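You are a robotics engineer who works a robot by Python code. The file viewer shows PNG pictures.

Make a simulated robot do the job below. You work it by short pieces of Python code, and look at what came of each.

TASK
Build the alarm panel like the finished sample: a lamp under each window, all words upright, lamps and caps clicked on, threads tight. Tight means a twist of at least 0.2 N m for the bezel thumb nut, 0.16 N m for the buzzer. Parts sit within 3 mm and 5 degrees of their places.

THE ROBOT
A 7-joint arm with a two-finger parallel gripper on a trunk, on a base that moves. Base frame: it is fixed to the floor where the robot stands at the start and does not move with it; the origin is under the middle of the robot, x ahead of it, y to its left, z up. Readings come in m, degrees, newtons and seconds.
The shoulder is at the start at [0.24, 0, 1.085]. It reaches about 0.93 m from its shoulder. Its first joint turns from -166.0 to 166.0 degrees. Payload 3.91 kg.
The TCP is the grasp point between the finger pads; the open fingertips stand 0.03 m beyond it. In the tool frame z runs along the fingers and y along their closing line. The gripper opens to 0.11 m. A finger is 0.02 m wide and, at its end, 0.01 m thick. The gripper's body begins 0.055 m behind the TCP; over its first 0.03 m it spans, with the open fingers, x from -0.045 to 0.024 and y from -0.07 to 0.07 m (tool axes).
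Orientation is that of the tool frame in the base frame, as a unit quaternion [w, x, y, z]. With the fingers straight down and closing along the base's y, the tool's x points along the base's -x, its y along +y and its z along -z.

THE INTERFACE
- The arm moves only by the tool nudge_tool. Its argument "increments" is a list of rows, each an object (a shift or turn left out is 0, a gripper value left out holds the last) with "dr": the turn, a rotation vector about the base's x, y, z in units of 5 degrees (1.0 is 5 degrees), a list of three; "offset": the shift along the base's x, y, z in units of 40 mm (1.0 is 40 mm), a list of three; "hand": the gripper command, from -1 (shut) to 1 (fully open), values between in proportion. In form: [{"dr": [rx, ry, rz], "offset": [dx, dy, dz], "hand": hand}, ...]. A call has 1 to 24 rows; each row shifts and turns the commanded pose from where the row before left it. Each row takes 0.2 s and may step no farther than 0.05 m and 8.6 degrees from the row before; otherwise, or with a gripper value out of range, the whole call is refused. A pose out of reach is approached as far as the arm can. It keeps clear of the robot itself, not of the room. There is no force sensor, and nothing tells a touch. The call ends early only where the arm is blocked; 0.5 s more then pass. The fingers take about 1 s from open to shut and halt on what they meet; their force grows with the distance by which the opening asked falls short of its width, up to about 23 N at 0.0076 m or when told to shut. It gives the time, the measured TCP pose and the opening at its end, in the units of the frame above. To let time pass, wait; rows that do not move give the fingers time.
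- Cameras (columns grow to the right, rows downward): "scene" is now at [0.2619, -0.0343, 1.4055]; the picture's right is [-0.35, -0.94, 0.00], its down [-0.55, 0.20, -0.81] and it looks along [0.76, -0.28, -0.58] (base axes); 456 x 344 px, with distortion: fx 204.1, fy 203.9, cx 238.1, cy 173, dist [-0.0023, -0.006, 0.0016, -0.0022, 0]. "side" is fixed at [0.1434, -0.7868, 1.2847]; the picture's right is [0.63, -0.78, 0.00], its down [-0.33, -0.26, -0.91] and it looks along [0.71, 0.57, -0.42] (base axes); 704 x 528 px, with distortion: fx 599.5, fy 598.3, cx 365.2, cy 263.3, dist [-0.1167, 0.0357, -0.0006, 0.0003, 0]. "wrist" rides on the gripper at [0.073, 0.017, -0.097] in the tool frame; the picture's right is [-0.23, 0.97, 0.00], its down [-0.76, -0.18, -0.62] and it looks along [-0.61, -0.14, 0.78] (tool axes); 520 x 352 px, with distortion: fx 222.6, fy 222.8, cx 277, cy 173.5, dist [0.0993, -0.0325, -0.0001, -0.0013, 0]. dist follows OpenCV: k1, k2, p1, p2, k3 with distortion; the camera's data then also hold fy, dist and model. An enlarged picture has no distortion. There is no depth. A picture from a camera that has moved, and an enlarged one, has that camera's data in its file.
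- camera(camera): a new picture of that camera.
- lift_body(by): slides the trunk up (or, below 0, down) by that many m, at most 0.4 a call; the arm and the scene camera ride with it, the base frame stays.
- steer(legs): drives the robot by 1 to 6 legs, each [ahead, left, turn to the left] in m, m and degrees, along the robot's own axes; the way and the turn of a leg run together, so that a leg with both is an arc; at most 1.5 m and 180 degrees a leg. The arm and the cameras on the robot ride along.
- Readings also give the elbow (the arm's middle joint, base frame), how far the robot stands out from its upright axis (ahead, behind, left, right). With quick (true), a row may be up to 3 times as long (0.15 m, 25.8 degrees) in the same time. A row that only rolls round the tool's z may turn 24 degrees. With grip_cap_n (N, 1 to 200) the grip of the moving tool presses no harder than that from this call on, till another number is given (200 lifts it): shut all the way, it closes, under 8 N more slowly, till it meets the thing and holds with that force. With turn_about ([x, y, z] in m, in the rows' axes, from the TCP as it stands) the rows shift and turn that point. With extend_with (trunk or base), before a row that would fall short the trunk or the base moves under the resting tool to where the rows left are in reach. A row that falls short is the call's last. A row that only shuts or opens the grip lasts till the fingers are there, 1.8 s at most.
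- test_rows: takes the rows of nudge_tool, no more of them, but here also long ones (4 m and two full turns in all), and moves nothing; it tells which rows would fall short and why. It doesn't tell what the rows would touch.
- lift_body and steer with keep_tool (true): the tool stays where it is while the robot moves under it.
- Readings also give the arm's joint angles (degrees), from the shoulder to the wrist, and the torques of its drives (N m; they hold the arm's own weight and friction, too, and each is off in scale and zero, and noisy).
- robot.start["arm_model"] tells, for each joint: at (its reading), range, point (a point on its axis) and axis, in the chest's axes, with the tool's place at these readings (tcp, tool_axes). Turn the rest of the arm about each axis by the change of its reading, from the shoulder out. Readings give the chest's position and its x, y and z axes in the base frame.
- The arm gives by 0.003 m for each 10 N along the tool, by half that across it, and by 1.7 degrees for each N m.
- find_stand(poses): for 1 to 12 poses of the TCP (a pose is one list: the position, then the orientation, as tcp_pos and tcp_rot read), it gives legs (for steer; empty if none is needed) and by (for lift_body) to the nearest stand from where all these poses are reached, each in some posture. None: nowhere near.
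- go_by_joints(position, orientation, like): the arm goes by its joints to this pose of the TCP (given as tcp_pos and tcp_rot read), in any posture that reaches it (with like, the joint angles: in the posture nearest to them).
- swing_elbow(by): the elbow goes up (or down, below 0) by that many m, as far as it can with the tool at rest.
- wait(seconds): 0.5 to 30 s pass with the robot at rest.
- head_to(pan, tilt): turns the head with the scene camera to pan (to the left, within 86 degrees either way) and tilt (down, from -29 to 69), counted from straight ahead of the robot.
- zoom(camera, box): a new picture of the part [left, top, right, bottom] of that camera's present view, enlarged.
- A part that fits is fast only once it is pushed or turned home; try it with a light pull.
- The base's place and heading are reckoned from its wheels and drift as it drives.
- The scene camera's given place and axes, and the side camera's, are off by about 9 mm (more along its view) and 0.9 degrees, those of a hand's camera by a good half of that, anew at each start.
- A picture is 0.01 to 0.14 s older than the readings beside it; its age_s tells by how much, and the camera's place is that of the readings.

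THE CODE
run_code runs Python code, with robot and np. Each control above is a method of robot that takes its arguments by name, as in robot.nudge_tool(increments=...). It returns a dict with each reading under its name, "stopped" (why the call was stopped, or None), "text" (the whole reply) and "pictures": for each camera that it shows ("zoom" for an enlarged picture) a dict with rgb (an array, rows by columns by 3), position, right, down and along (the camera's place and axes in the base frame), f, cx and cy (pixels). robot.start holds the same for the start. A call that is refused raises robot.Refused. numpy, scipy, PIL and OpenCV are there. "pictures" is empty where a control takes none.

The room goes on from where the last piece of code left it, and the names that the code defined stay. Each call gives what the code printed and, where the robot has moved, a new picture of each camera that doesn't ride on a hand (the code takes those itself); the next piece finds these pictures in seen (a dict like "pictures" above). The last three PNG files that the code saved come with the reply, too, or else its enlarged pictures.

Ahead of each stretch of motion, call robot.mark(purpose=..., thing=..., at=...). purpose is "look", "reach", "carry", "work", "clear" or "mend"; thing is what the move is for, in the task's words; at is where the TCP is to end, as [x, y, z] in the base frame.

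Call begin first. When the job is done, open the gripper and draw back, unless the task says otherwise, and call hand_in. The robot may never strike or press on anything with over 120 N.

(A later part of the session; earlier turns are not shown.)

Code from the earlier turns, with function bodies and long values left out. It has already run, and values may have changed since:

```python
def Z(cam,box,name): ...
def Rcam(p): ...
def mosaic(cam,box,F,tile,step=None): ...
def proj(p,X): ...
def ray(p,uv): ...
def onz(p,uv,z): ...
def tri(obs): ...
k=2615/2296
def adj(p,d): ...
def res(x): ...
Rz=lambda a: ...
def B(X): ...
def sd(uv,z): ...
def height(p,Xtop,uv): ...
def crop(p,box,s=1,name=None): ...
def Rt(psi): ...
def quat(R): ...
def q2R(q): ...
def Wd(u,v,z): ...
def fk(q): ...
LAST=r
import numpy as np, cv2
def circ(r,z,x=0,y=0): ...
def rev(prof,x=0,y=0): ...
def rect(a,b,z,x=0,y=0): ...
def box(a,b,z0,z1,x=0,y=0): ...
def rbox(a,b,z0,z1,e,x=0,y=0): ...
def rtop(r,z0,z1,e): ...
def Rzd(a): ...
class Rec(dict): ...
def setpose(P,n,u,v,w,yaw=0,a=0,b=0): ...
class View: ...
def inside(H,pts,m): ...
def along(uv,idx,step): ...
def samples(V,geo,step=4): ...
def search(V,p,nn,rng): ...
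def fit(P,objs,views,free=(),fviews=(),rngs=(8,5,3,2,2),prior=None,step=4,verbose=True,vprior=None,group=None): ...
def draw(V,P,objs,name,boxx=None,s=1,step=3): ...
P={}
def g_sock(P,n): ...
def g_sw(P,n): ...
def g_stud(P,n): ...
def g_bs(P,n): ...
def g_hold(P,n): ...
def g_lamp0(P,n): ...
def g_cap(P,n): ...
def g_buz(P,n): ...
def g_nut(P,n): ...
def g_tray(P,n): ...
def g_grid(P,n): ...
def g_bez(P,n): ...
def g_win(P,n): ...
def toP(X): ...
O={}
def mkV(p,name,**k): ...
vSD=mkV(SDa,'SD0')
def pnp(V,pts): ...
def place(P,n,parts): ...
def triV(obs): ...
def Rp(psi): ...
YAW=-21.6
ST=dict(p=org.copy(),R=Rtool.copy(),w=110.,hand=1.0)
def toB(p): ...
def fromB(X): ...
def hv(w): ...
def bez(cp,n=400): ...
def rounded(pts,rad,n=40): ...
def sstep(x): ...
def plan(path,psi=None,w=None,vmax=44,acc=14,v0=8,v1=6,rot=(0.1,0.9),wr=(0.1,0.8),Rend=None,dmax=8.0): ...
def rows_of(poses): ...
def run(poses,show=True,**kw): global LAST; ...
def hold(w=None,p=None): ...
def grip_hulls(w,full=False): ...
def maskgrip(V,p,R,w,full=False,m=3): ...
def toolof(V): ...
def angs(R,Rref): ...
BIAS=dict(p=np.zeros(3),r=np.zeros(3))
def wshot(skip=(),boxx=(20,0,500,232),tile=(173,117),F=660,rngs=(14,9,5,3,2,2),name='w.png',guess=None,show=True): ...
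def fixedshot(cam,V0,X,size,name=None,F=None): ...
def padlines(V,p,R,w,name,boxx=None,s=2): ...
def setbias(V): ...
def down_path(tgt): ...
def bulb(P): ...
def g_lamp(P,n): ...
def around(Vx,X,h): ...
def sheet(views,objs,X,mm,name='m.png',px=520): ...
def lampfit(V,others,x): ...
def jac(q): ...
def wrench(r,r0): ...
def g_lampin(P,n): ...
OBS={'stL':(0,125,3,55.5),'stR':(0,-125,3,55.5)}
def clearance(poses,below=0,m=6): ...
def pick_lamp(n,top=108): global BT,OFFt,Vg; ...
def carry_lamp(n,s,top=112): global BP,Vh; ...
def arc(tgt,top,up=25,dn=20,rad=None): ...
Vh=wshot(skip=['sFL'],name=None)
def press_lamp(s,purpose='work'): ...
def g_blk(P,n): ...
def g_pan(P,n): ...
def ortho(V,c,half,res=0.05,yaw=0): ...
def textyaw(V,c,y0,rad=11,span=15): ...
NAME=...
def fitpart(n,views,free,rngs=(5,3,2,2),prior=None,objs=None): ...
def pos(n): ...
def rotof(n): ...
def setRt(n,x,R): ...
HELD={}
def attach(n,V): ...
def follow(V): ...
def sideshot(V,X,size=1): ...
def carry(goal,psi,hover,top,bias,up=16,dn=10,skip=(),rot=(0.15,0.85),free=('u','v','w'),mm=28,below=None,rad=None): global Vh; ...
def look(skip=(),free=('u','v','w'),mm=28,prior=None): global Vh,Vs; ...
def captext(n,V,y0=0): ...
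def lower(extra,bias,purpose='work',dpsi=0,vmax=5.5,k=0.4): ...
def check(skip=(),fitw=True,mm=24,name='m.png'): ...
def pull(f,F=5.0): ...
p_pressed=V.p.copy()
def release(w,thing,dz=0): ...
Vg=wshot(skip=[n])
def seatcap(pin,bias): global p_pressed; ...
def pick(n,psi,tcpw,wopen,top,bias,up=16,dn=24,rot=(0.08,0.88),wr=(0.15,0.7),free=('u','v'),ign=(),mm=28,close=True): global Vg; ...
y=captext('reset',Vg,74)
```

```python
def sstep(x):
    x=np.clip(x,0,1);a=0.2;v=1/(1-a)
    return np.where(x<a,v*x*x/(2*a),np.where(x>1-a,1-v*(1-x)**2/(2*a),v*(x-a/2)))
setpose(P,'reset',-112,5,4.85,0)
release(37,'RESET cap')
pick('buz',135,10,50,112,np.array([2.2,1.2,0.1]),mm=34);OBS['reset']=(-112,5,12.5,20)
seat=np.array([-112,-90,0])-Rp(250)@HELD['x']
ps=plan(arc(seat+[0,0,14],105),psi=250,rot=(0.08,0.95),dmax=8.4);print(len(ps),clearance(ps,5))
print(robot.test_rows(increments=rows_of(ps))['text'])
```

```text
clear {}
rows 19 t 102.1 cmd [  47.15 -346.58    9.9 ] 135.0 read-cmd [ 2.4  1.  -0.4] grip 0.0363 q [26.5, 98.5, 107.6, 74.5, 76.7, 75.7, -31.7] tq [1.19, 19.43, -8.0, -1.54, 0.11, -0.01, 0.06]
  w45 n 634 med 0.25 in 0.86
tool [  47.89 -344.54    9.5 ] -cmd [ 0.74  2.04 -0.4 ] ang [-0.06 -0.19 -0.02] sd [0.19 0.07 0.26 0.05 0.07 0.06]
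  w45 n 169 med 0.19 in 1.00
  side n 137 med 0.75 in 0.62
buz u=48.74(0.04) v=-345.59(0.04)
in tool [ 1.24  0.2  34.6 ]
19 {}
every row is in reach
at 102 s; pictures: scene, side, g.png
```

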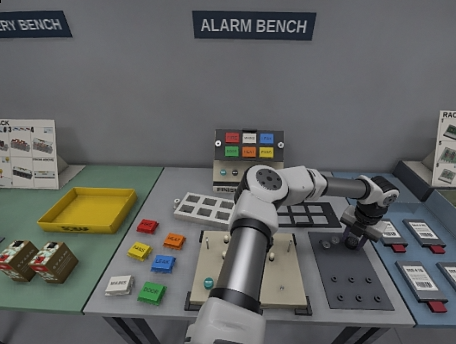

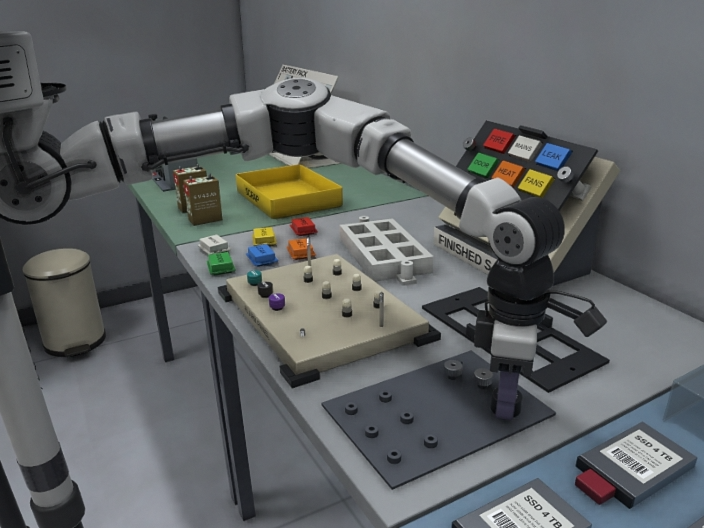

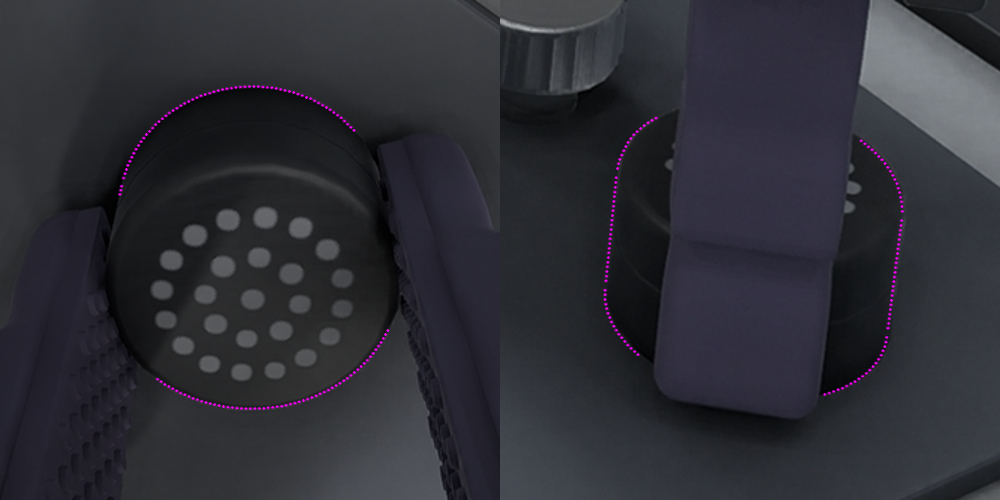

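```python
_plan=plan
def plan(path,dmax=8.4,**k): return _plan(path,dmax=dmax,**k)
carry([-112,-90,0],248,14,105,np.array([1.5,1.4,0.0]),skip=['bs'],rot=(0.08,0.95),mm=34)
```

```text
clear {}
rows 19 t 106.4 cmd [-114.15  -92.48   48.6 ] 248.0 read-cmd [2.3 0.9 0.5] grip 0.0363 q [-19.6, 108.1, 98.0, 134.9, 82.1, 71.9, -159.2] tq [1.49, 11.31, -6.9, -0.64, 0.19, -0.09, 0.02]
  w46 n 132 med 0.11 in 0.98
tool [-111.93  -91.3    49.09] -cmd [2.21 1.18 0.48] ang [ 0.27  0.12 -0.19] sd [0.4  0.13 0.8  0.12 0.13 0.11]
by grasp [ 0.6453 -0.0585 14.4883] 112.83
  w46 n 172 med 0.32 in 0.99
  side n 157 med 0.33 in 0.92
buz u=-111.41(0.05) v=-90.21(0.03) w=14.60(0.03)
in tool [ 1.08  0.2  34.5 ]
part-goal [ 0.5852 -0.2118 14.5952]
at 106 s; pictures: scene, side, w.png, m.png
```

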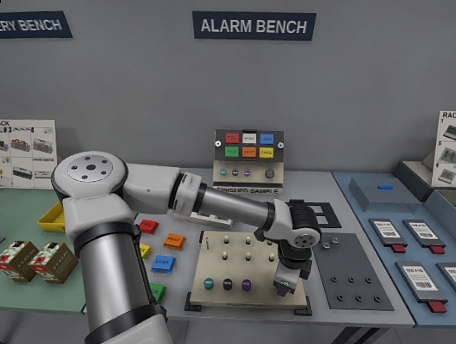

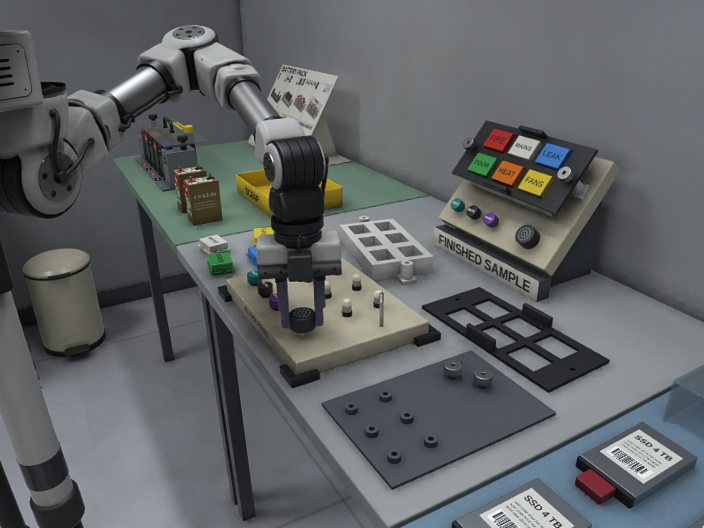

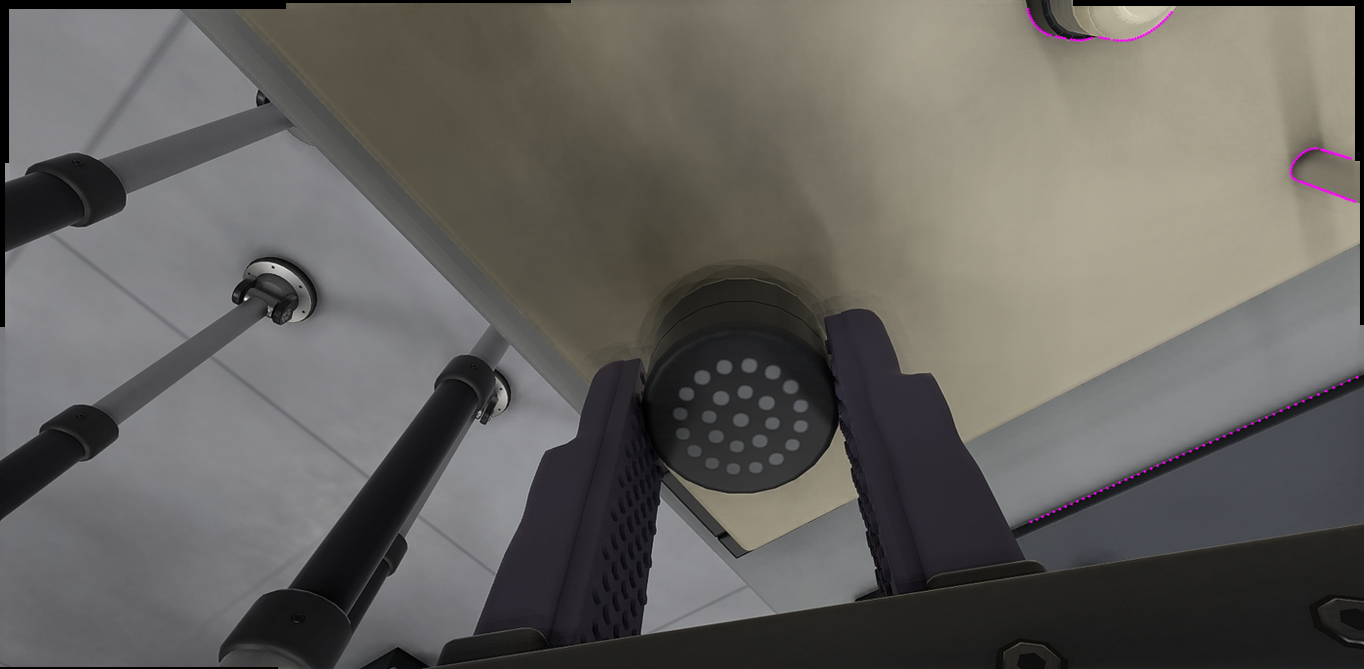

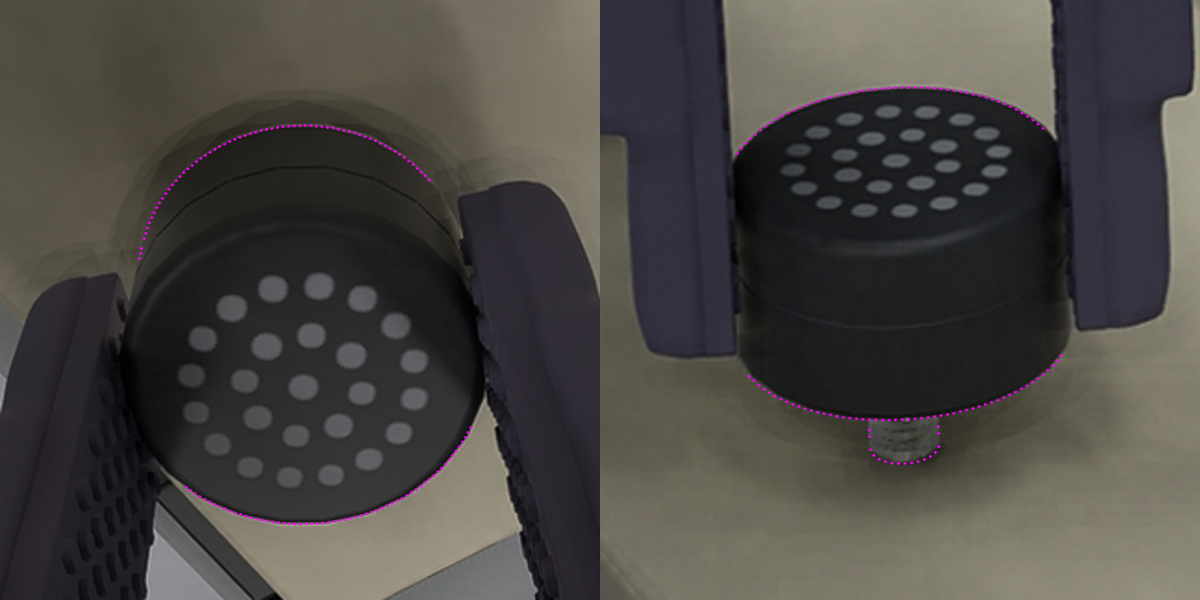

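```python
BB=np.array([1.7,1.4,0.1])
f=lower(-2.5,BB,purpose='carry')
def state(skip=(),mm=30,guess=None,name='m.png',free=('u','v','w')):
    n=HELD['n']
    g=fromB(LAST['tcp_pos'])-[0.3,-1.0,-0.7]
    V=wshot(skip=[n]+list(skip),name=None,guess=g,show=False);follow(V);print('by grasp',pos(n)-HELD['goal'],'tool-cmd',V.p-ST['p'],'ang',angs(V.Rt,ST['R']))
    Vs=sideshot(V,pos(n));V.side=Vs
    fitpart(n,[V,Vs],free,prior={'u':.5,'v':.5,'w':1})
    V.skip=set();sheet([V,Vs],O,pos(n)+[0,0,8],mm,name=name,px=600);return V
V=state(['bs'],34)
```

```text
rows 3 t 107.2 cmd [-114.53  -92.35   36.89] 248.0 read-cmd [2.1 0.6 1.4] grip 0.0363 q [-19.1, 107.5, 99.7, 135.1, 84.0, 71.2, -159.8] tq [2.16, 11.3, -6.3, -0.1, -0.41, -0.11, 0.11]
press [-2.  -0.  -0.5]
by grasp [-0.0147  0.0569  3.8485] tool-cmd [1.9245 1.3383 1.4479] ang [ 0.2504  0.0049 -0.2086]
  w47 n 168 med 0.28 in 1.00
  side n 155 med 0.42 in 0.95
buz u=-112.04(0.05) v=-89.96(0.03) w=3.76(0.04)
at 107 s; pictures: scene, side, m.png
```

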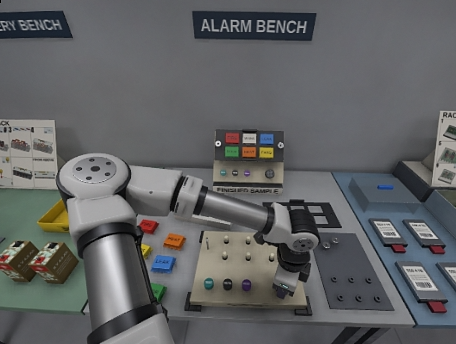

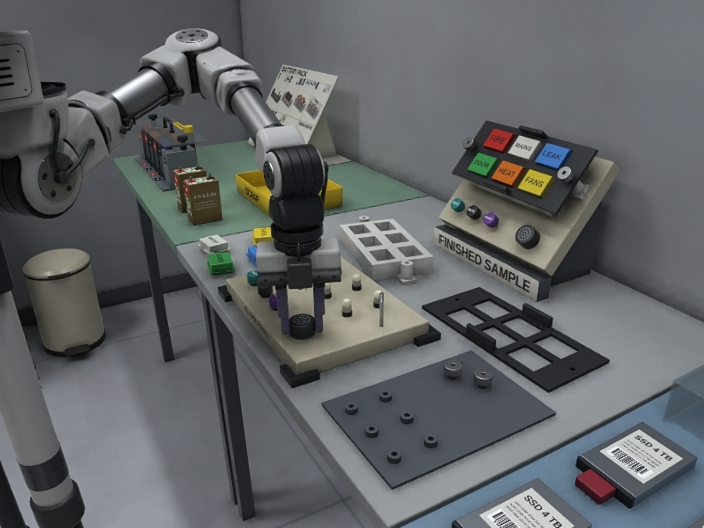

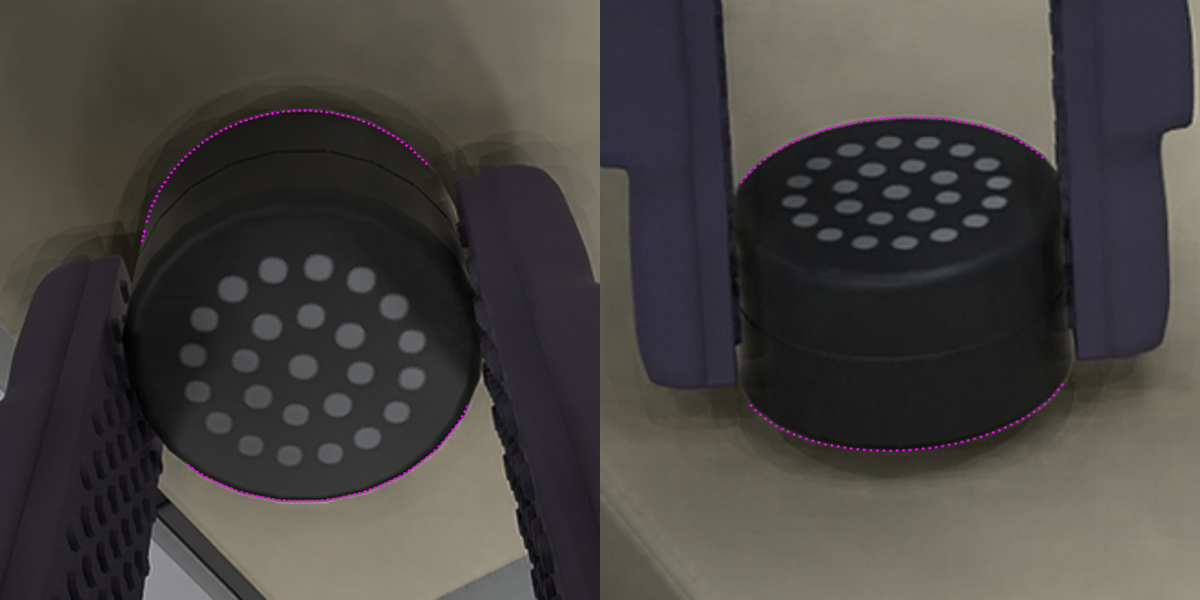

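```python
def twist(steps,ecc=None):
    """steps: list of (degrees, dz mm); turns about the held part's axis"""
    global LAST
    e=np.array([HELD['x'][0],HELD['x'][1]-0.2,0.]) if ecc is None else np.array(ecc,float)
    c=ST['p']+ST['R']@e;rows=[{'dr':[0,0,float(a/5)],'offset':[0,0,float(dz/40)]} for a,dz in steps]
    r=robot.nudge_tool(increments=rows,turn_about=[float(v) for v in Rzd(YAW)@ST['R']@e/1000]);LAST=r
    a=sum(s_[0] for s_ in steps);ST['R']=Rzd(a)@ST['R'];ST['psi']+=a;ST['p']=c+[0,0,sum(s_[1] for s_ in steps)]-ST['R']@e
    print('t',r['clock'],'psi',ST['psi'],'read-cmd',np.round(fromB(r['tcp_pos'])-ST['p'],1),'yawerr',np.round(angs(Rzd(-YAW)@q2R(r['tcp_rot']),ST['R']),2),'grip',r['grip_width'],'q',r['joint angles'],'tq',r['joint torques'])
    if r['stopped']: print('STOPPED',r['text']);raise RuntimeError
    return r
def dotsyaw(V,n='buz'):
    c=pos(n)+[0,0,P['bh']];im=ortho(V,c,15,0.1).astype(np.float32).mean(2);N=im.shape[0];g=(np.arange(N)-(N-1)/2)*0.1
    U,Vv=np.meshgrid(-g,-g,indexing='ij');rr=np.hypot(U,Vv);th=np.arctan2(Vv,U);out=[]
    for r0,r1 in((4,8),(10,14)):
        m=(rr>r0)&(rr<r1);val=im[m]-im[m].mean();cs=[(abs((val*np.exp(1j*k_*th[m])).sum()),k_) for k_ in range(5,20)];k_=max(cs)[1]
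        out.append((k_,round(np.degrees(np.angle((val*np.exp(1j*k_*th[m])).sum()))/k_,1)))
    return out
print(dotsyaw(V))
robot.mark(purpose='work',thing='buzzer',at=toB([-112,-90,34.5]))
r=twist([(-4,-1.2),(-8,-0.8)]+[(-18,0)]*6)
print(wrench(r,Vh.read));V=state(['bs'],34);print(dotsyaw(V))
```

```text
[(8, np.float64(2.8)), (16, np.float64(2.8))]
t 109.1 psi 128.0 read-cmd [1.5 0.9 2.3] yawerr [ 0.05 -0.25  0.18] grip 0.0363 q [-20.2, 103.4, 97.7, 135.5, 86.2, 75.1, -40.8] tq [1.94, 9.5, -4.75, 1.15, -0.5, -0.54, 0.15]
(array([-3.3, -1.5, -7.1]), array([-0.48,  0.  , -0.04,  0.18,  0.05, -0.06,  0.13]), array([-3.56,  0.6 , -6.76, -0.56, -0.08, -0.13]))
by grasp [-0.0232 -0.0374  3.5891] tool-cmd [2.0543 1.4583 3.1886] ang [-0.0355 -0.3311  0.3616]
  w48 n 167 med 0.20 in 1.00
  side n 68 med 0.29 in 0.94
buz u=-112.06(0.05) v=-89.93(0.06) w=3.33(0.08)
[(8, np.float64(18.3)), (16, np.float64(-4.2))]
at 109 s; pictures: scene, side, m.png
```

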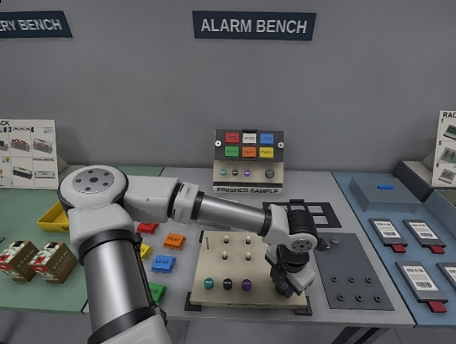

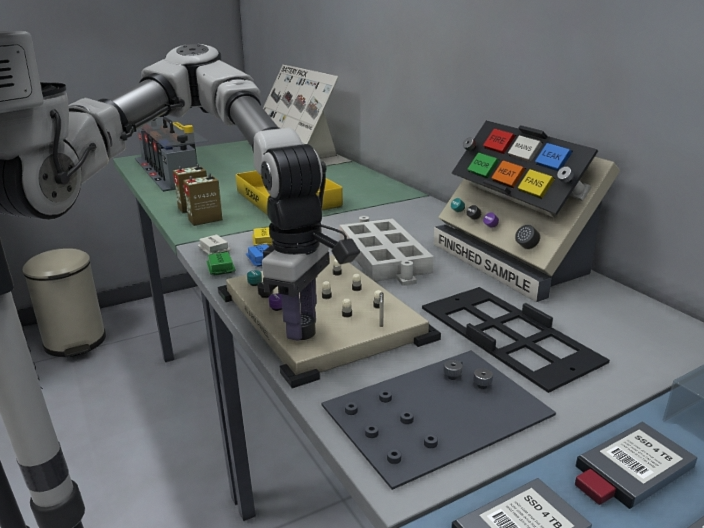

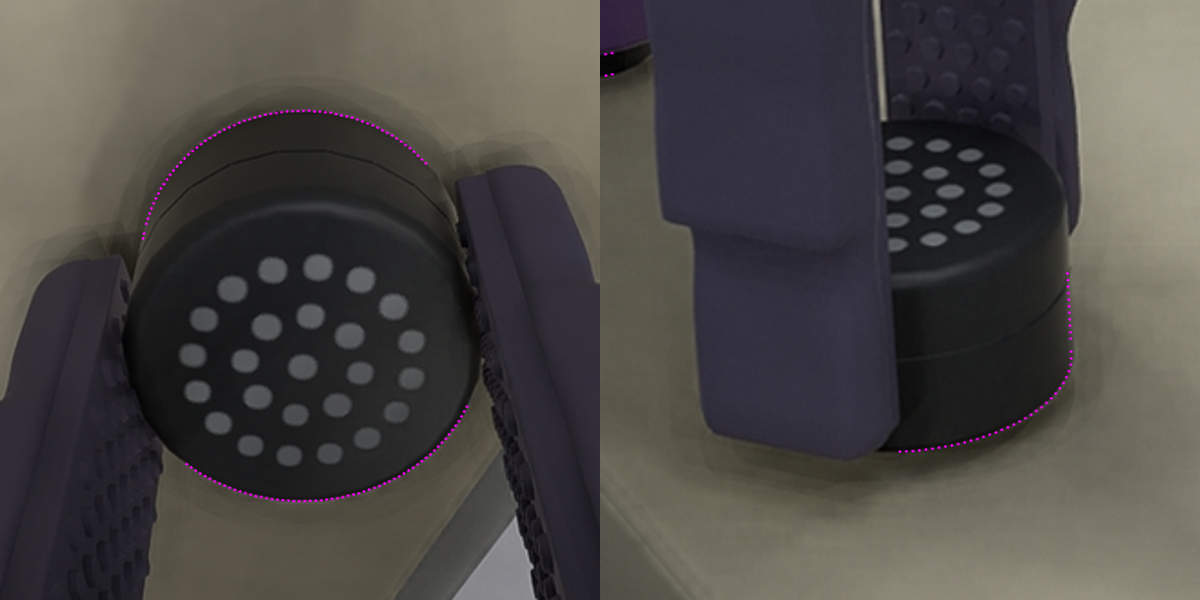

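```python
r=twist([(-12,0)]+[(-22,0)]*8+[(-12,0)])
print(wrench(r,Vh.read));V=state(['bs'],34);print(dotsyaw(V))
```

```text
t 111.5 psi -72.0 read-cmd [ 2.5 -0.5  1.8] yawerr [ 0.1  -0.05  0.28] grip 0.0363 q [-20.3, 99.7, 96.3, 134.9, 87.3, 78.8, 159.2] tq [2.18, 10.07, -6.41, 0.17, -0.02, -0.75, 0.08]
(array([-1.3, -2.6, -3.2]), array([-0.31, -0.13, -0.07,  0.19,  0.07, -0.03,  0.06]), array([-1.79, -1.25, -3.11, -0.37, -0.16, -0.06]))
by grasp [0.0452 0.0533 2.6151] tool-cmd [2.0283 1.2683 2.216 ] ang [0.1326 0.0618 0.5458]
  w49 n 168 med 0.27 in 1.00
  side n 92 med 0.35 in 0.99
buz u=-112.00(0.05) v=-89.96(0.04) w=2.57(0.04)
[(8, np.float64(-1.6)), (16, np.float64(-1.5))]
at 111 s; pictures: scene, side, m.png
```

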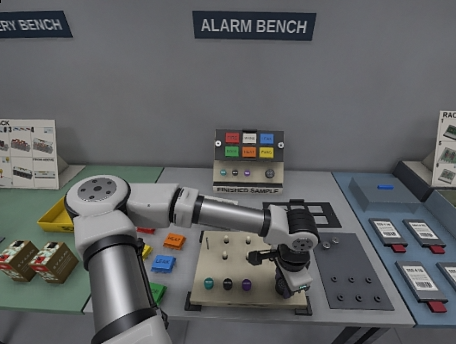

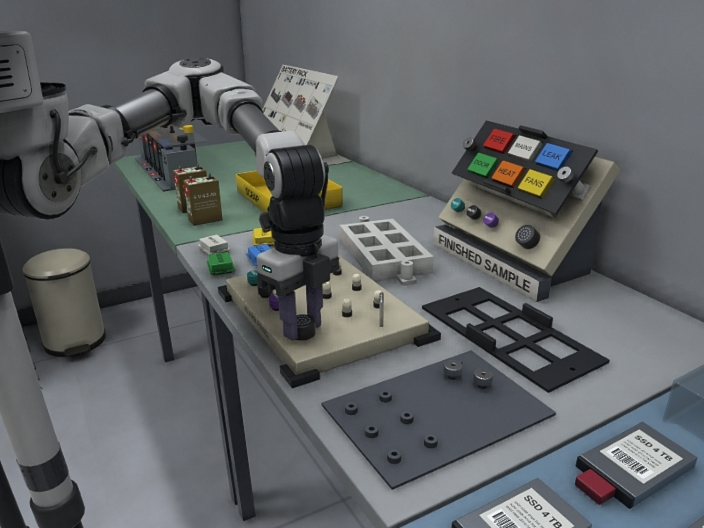

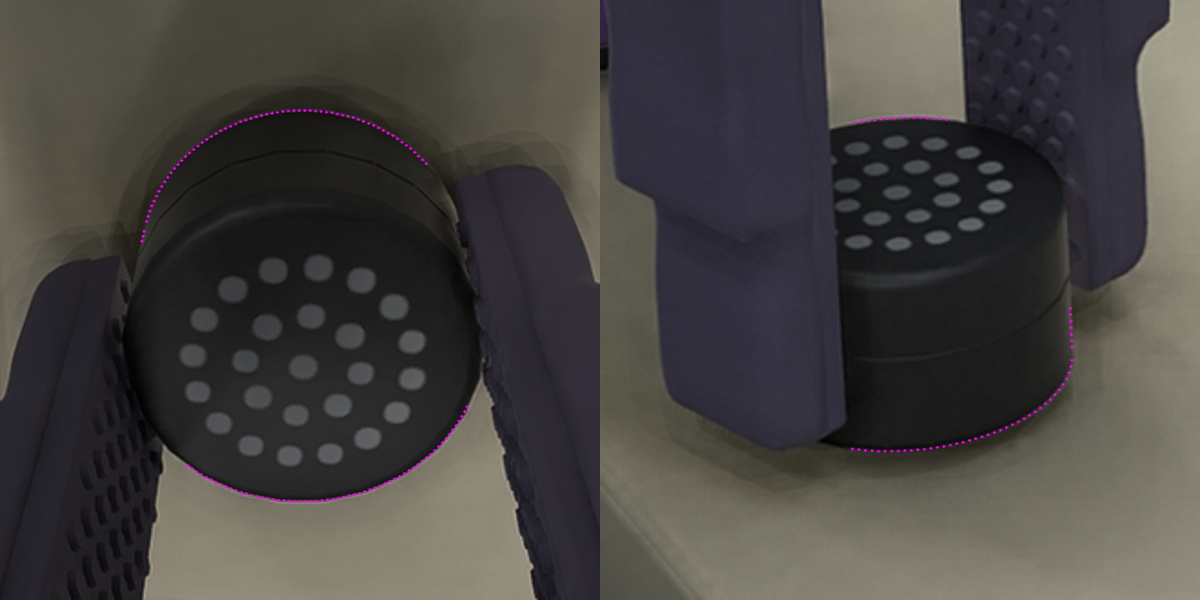

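```python
def ramp(total,mx=23.5,first=8.0):
    sg=np.sign(total);T=abs(total)
    if T<=first: return [total]
    n=2
    while True:
        caps=np.array([min(mx,first+9*i,10+9*(n-1-i)) for i in range(n)])
        if caps.sum()>=T: return list(sg*caps*T/caps.sum())
        n+=1
def rollposes(total,p1,w_first=None,w_last=None):
    out=[];psi=ST['psi'];R=ST['R']
    if w_first is not None: out.append((ST['p'].copy(),R.copy(),w_first,psi))
    for a in ramp(total):
        psi+=a;R=Rzd(a)@R;out.append((np.array(p1,float),R.copy(),None,psi))
    if w_last is not None: out.append((np.array(p1,float),R.copy(),w_last,psi))
    return out
def rewind(psi,cmdp,wopen): return run(rollposes(psi-ST['psi'],cmdp,wopen,0))
def stroke(total,dz=0.8): return run(rollposes(-total,ST['p']-[0,0,dz]))
robot.mark(purpose='work',thing='buzzer',at=toB([-112,-90,35]))
CB=np.array([-112-1.9,-90-1.3,35.5])
r0=rewind(252,CB,49)
r=stroke(328)
HELD['x']=np.array([0,0.2,33.0])
print(wrench(r,Vh.read));V=state(['bs'],34);print(dotsyaw(V));attach('buz',V)
```

```text
rows 18 t 116.5 cmd [-113.9  -91.3   35.5] 252.0 read-cmd [ 1.  -1.1  0.4] grip 0.0364 q [-19.1, 107.5, 100.3, 135.1, 84.4, 70.5, -164.2] tq [1.2, 11.84, -6.89, -0.78, 0.06, 0.06, 0.07]
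rows 16 t 120.1 cmd [-113.9  -91.3   34.7] -76.0 read-cmd [ 2.9 -0.4 -1.1] grip 0.0363 q [-20.6, 99.4, 96.4, 135.3, 88.0, 78.6, 163.6] tq [1.37, 12.47, -7.23, 0.85, -0.62, 0.52, 0.1]
(array([-3.6,  2.8,  5.3]), array([ 0.23,  0.66,  0.14,  0.14,  0.05, -0.01,  0.08]), array([-3.81,  2.53,  5.18,  0.09, -0.09, -0.08]))
by grasp [ 0.3605 -1.2534  1.7323] tool-cmd [2.0034 0.104  0.0319] ang [-0.1827 -0.1096 -0.1516]
  w50 n 169 med 0.21 in 0.99
  side n 95 med 0.25 in 0.96
buz u=-111.94(0.05) v=-90.16(0.03) w=1.53(0.04)
[(8, np.float64(-15.1)), (16, np.float64(7.5))]
in tool [ 1.13  0.17 33.2 ]
at 120 s; pictures: scene, side, m.png
```

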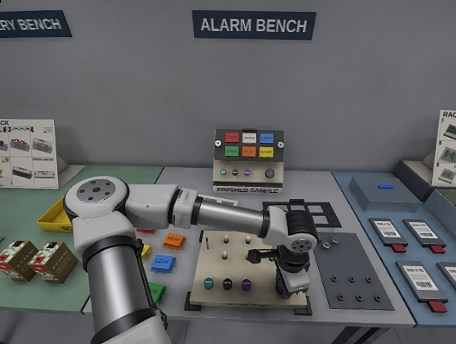

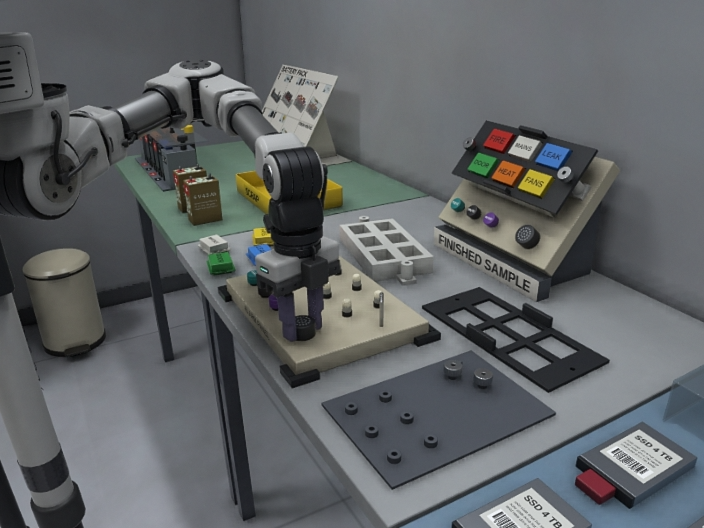

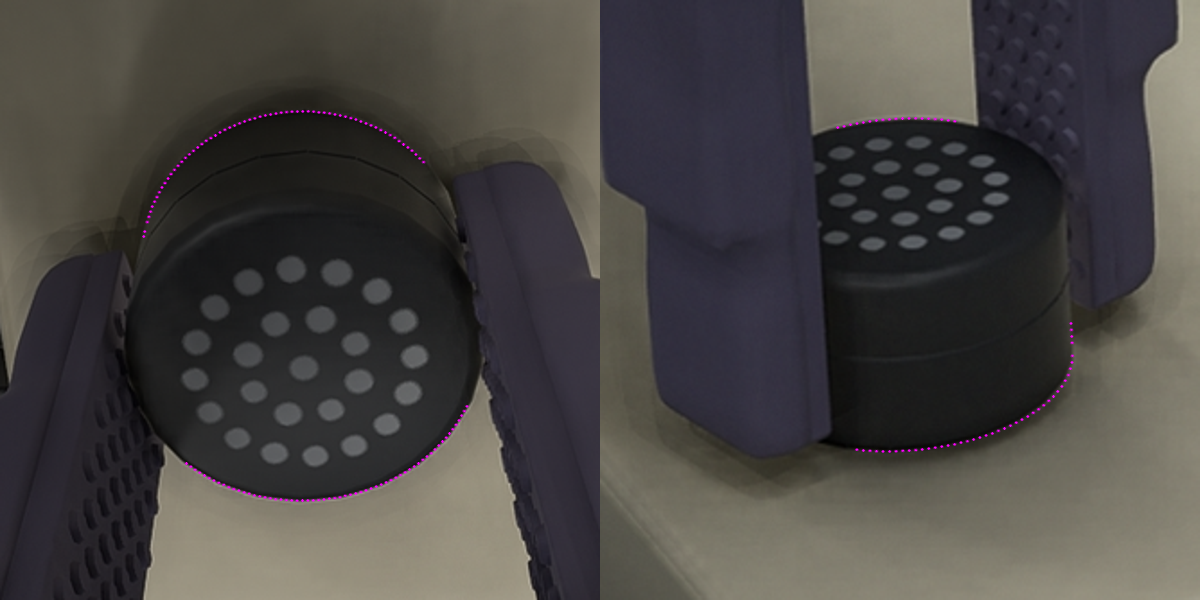

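```python
r0=rewind(252,CB-[0,0,0.8],49)
r=stroke(328,1.0)
HELD['x']=np.array([0,0.2,33.3])
print(wrench(r,Vh.read));V=state(['bs'],34);print(dotsyaw(V));attach('buz',V)
```

```text
rows 18 t 125.4 cmd [-113.9  -91.3   34.7] 252.0 read-cmd [-0.2 -0.8 -0.1] grip 0.037 q [-19.2, 107.1, 100.2, 135.2, 84.9, 70.8, -164.2] tq [1.57, 11.75, -6.81, -0.55, 0.11, 0.09, 0.01]
rows 16 t 129.0 cmd [-113.9  -91.3   33.7] -76.0 read-cmd [ 2.5 -0.7 -0.3] grip 0.037 q [-20.4, 99.8, 96.8, 135.2, 88.1, 78.2, 163.4] tq [1.28, 11.24, -7.11, -0.11, -0.14, 0.1, 0.09]
(array([-1.4,  0.9,  1.8]), array([-0.13, -0.21, -0.05,  0.  , -0.  , -0.  ,  0.07]), array([-1.24,  1.43,  1.93, -0.14,  0.06, -0.07]))
by grasp [ 0.3157 -0.8496  0.8434] tool-cmd [1.9566 0.4551 0.443 ] ang [-0.0918 -0.1121  0.0569]
  w51 n 173 med 0.24 in 0.97
  side n 100 med 0.24 in 0.89
buz u=-111.94(0.05) v=-90.17(0.03) w=0.35(0.04)
[(8, np.float64(17.2)), (16, np.float64(-5.3))]
in tool [ 0.72  0.12 33.79]
at 129 s; pictures: scene, side, m.png
```

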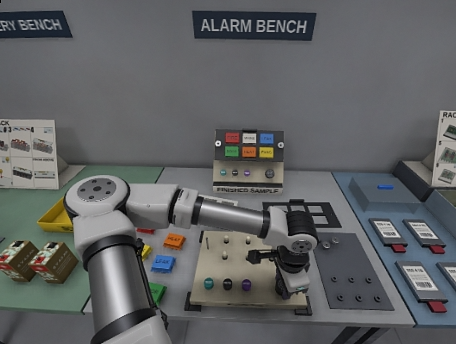

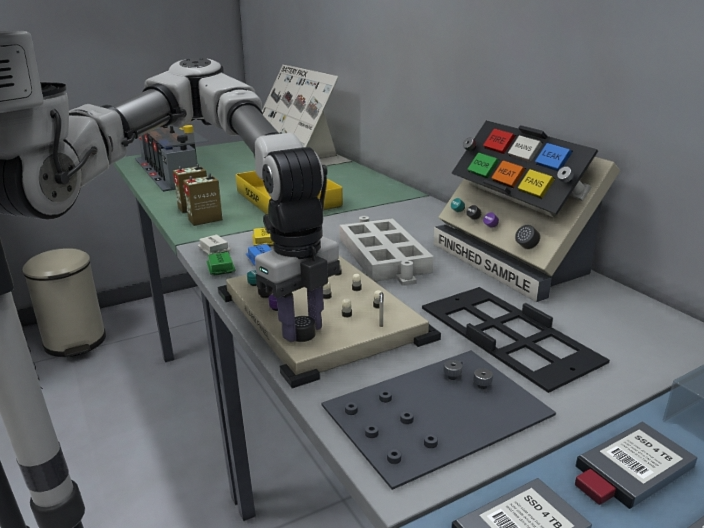

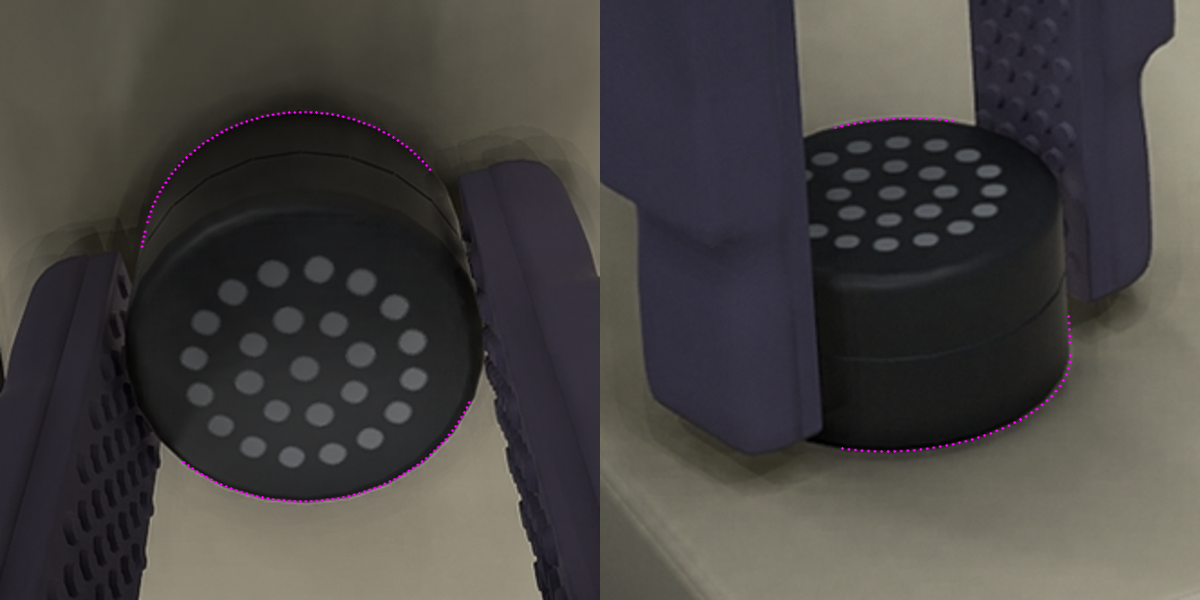

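```python
r0=rewind(190,CB-[0,0,1.0],49)
r=stroke(115,0.5)
HELD['x']=np.array([0,0.2,34.3])
print(wrench(r,r0));V=state(['bs'],34);print(dotsyaw(V),'expected',(17.2-115+22.5)%45-22.5);attach('buz',V)
```

```text
rows 16 t 134.1 cmd [-113.9  -91.3   34.5] 190.0 read-cmd [1.6 1.  0.7] grip 0.037 q [-19.4, 105.7, 99.6, 135.2, 85.4, 72.4, -102.5] tq [1.48, 11.75, -7.16, -0.64, 0.12, -0.08, 0.04]
rows 7 t 136.0 cmd [-113.9  -91.3   34. ] 75.0 read-cmd [ 2.7 -0.7 -0.4] grip 0.0362 q [-19.9, 102.4, 98.0, 135.2, 86.9, 75.9, 11.9] tq [1.32, 11.29, -7.45, 0.0, 0.3, -0.1, 0.49]
(array([-0.3, -0.1,  0.2]), array([-0.24, -0.42, -0.22,  0.54,  0.24,  0.02,  0.45]), array([-0.73,  2.18,  0.45, -0.57, -0.22, -0.45]))
by grasp [-0.0487 -0.0633  0.4868] tool-cmd [1.9916 1.0663 0.7866] ang [ 0.2008 -0.0901  0.5447]
  w52 n 174 med 0.23 in 0.98
  side n 151 med 0.33 in 1.00
buz u=-112.01(0.05) v=-89.87(0.05) w=-0.04(0.06)
[(8, np.float64(2.6)), (16, np.float64(2.6))] expected -7.799999999999997
in tool [-0.19  0.21 34.83]
at 136 s; pictures: scene, side, m.png
```

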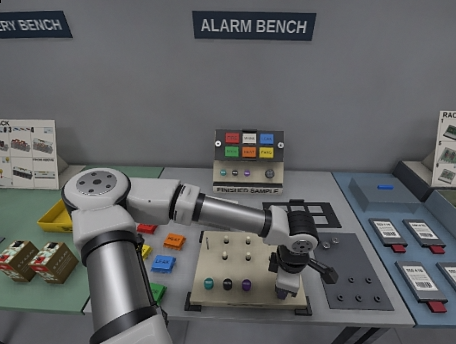

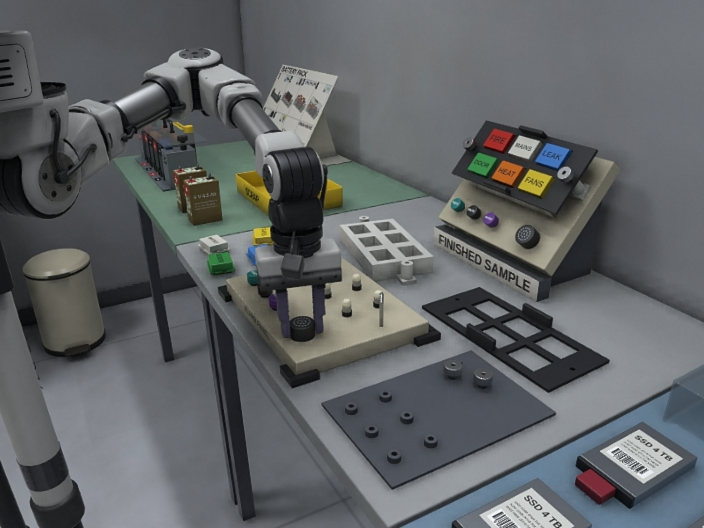

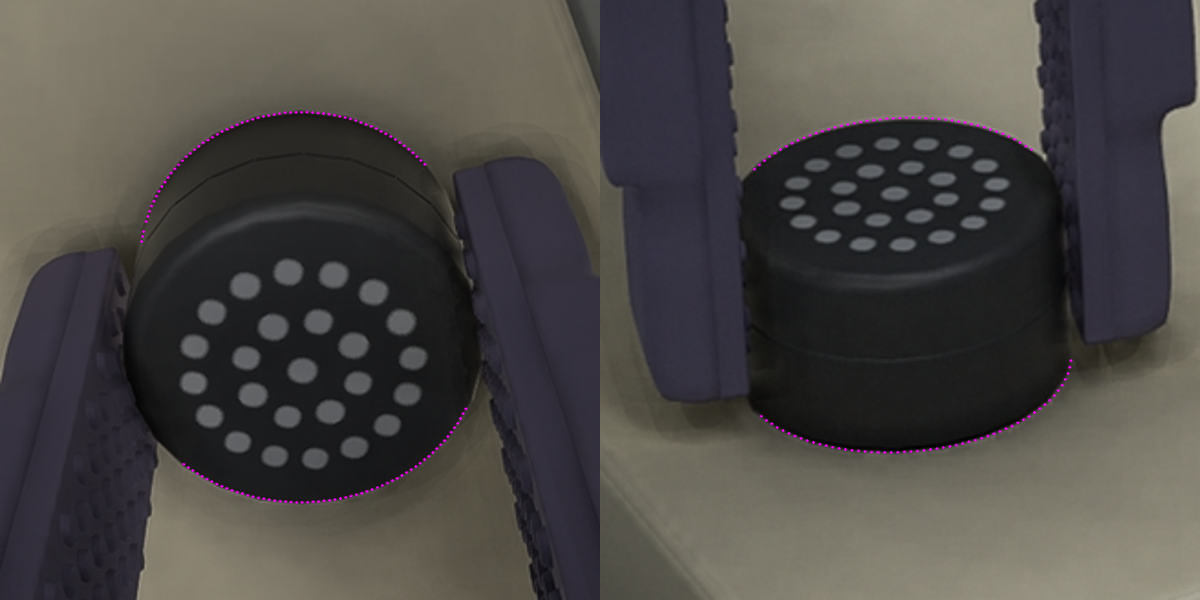

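```python
for nm,uv in dict(sFL=(1285,262),sFR=(1820,561),sBR=(1885,540)).items(): print('sample',nm,vSD.onw(np.array(uv)*k,-30))
setpose(P,'buz',-112,-90,0,0);O.pop('bs')
for n in('p1','p2','p3'): O.pop(n)
release(49,'buzzer')
n='grid';psi=90+P['grid.yaw'];x=pos(n)*[1,1,0]+[0,0,4+30-8];BG=np.array([1.2,1.3,0.1])
tgt=x-Rp(psi)@[0,0.2,0]-BG+[0,0,22]
ps=plan(arc(tgt,100,up=22,dn=8),psi=psi,w=38,v0=8,v1=6,wr=(0.2,0.7));print(clearance(ps))
robot.mark(purpose='reach',thing=NAME[n],at=toB(x))
run(ps);OBS['buz']=(-112,-90,19,22.5);BIAS['p']=BG.copy();V=wshot()
print('grid centre - tool',pos('grid')-V.p)
```

```text
sample sFL [296.8057 151.194  -30.    ]
sample sFR [ 296.4752 -148.8819  -30.    ]
sample sBR [ 325.9321 -148.9947  -30.    ]
{'sBL': np.float64(43.3), 'sBM': np.float64(43.0), 'sFM': np.float64(41.9), 'sFR': np.float64(32.0)}
rows 13 t 139.8 cmd [174.85 154.12  47.9 ] 78.11 read-cmd [ 0.5 -0.5  1.8] grip 0.038 q [-27.2, 96.0, 97.5, 78.2, 82.5, 83.7, 73.3] tq [0.87, 18.87, -8.26, -0.53, 0.16, -0.11, 0.03]
  w53 n 757 med 0.34 in 0.94
tool [174.48 156.36  49.22] -cmd [-0.37  2.24  1.32] ang [-0.16 -0.21 -0.19] sd [0.14 0.16 0.1  0.08 0.03 0.02]
grid centre - tool [  1.3781  -0.9019 -79.162 ]
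at 140 s; pictures: scene, side, w.png
```

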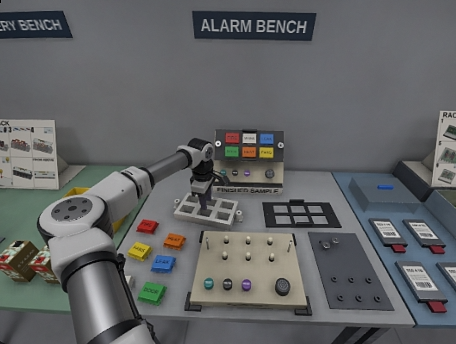

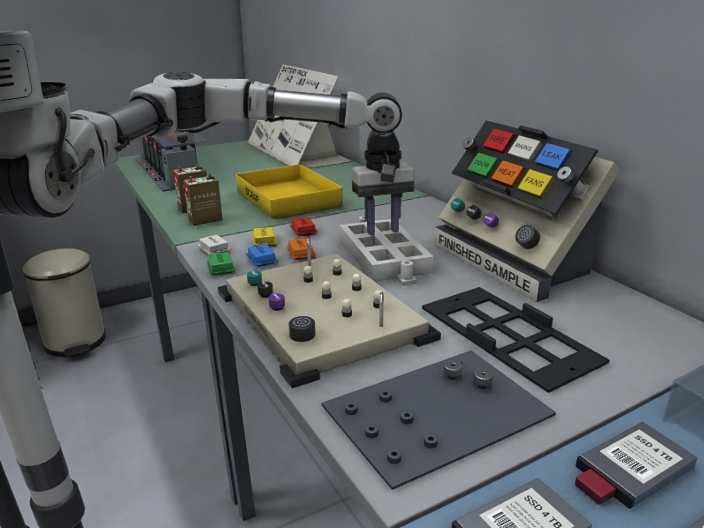

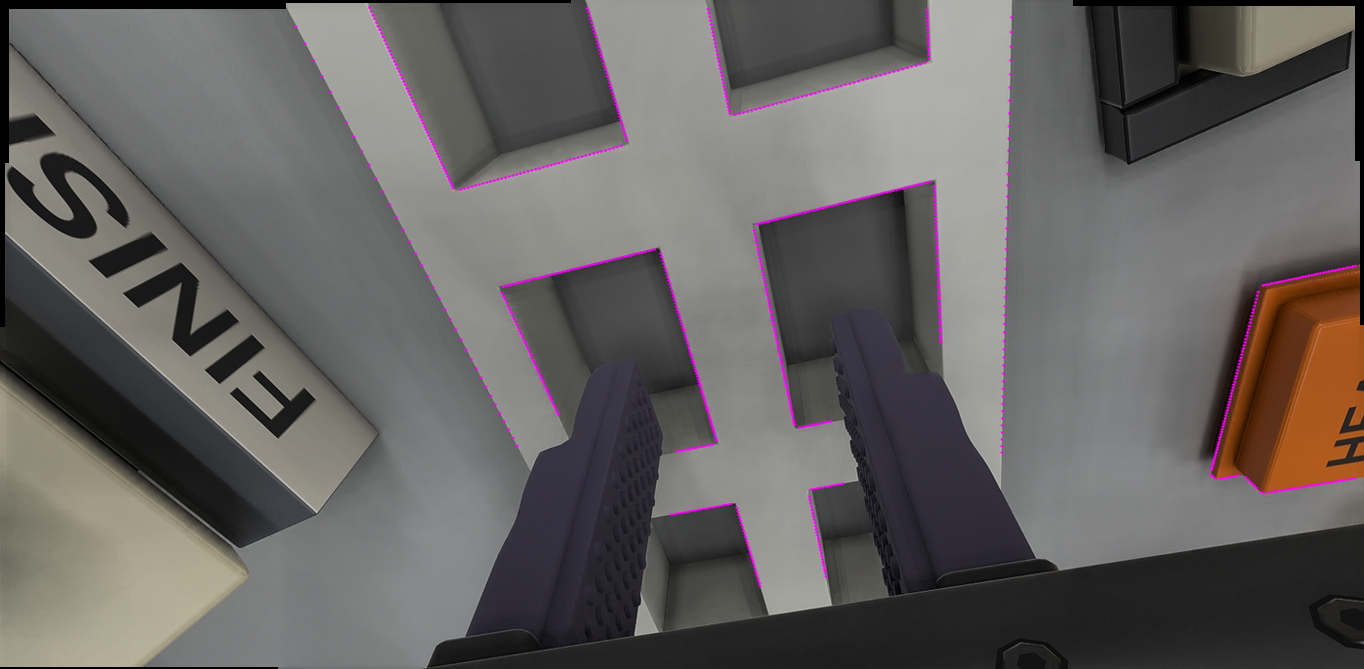

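```python
b=V.p-V.cmd[0];be=0.7*b+0.3*BG
tgt=pos('grid')*[1,1,0]+[0,0,25.8]-ST['R']@[0,0.2,0]-be
ps=plan(down_path(tgt),w=30,vmax=12,acc=7,v1=4);ps.append((ps[-1][0],ps[-1][1],0,ps[-1][3]));r=run(ps);r_grasp=r
BIAS['p']=be
Vg=wshot(name='w.png')   # camera against the grid as it was
Vs=sideshot(Vg,pos('grid')+[0,0,25],1.3)
old=pos('grid').copy(),P['grid.yaw']
attach('grid',Vg);print('depth',pos('grid')[2]+P['gh']-(Vg.p[2]-30), 'rel',angs(Vg.Rt,Rp(90+P['grid.yaw'])))
fitpart('grid',[Vs],('u','v','yaw'));print(pos('grid')-old[0],P['grid.yaw']-old[1])
draw(Vs,P,{'grid':g_grid},'s.png')
```

```text
rows 4 t 141.4 cmd [175.95 153.46  24.84] 78.11 read-cmd [ 2.5 -0.1  0.3] grip 0.0198 q [-26.6, 94.2, 98.9, 77.5, 83.9, 82.0, 73.3] tq [1.6, 19.14, -8.28, -0.75, 0.07, -0.03, 0.05]
  w54 n 635 med 0.39 in 0.83
tool [175.96 155.32  25.06] -cmd [0.01 1.86 0.21] ang [-0.21 -0.26 -0.21] sd [0.12 0.12 0.08 0.07 0.03 0.03]
in tool [-0.26  0.42 54.99]
depth 8.685168638555194 rel [-0.2074 -0.2604 -0.2085]
  side n 1086 med 0.11 in 0.98
grid u=176.46(0.03) v=155.36(0.05) yaw=-11.90(0.03)
[ 0.6023 -0.098   0.    ] -0.00793711731335911
at 141 s; pictures: scene, side, w.png, s.png
```

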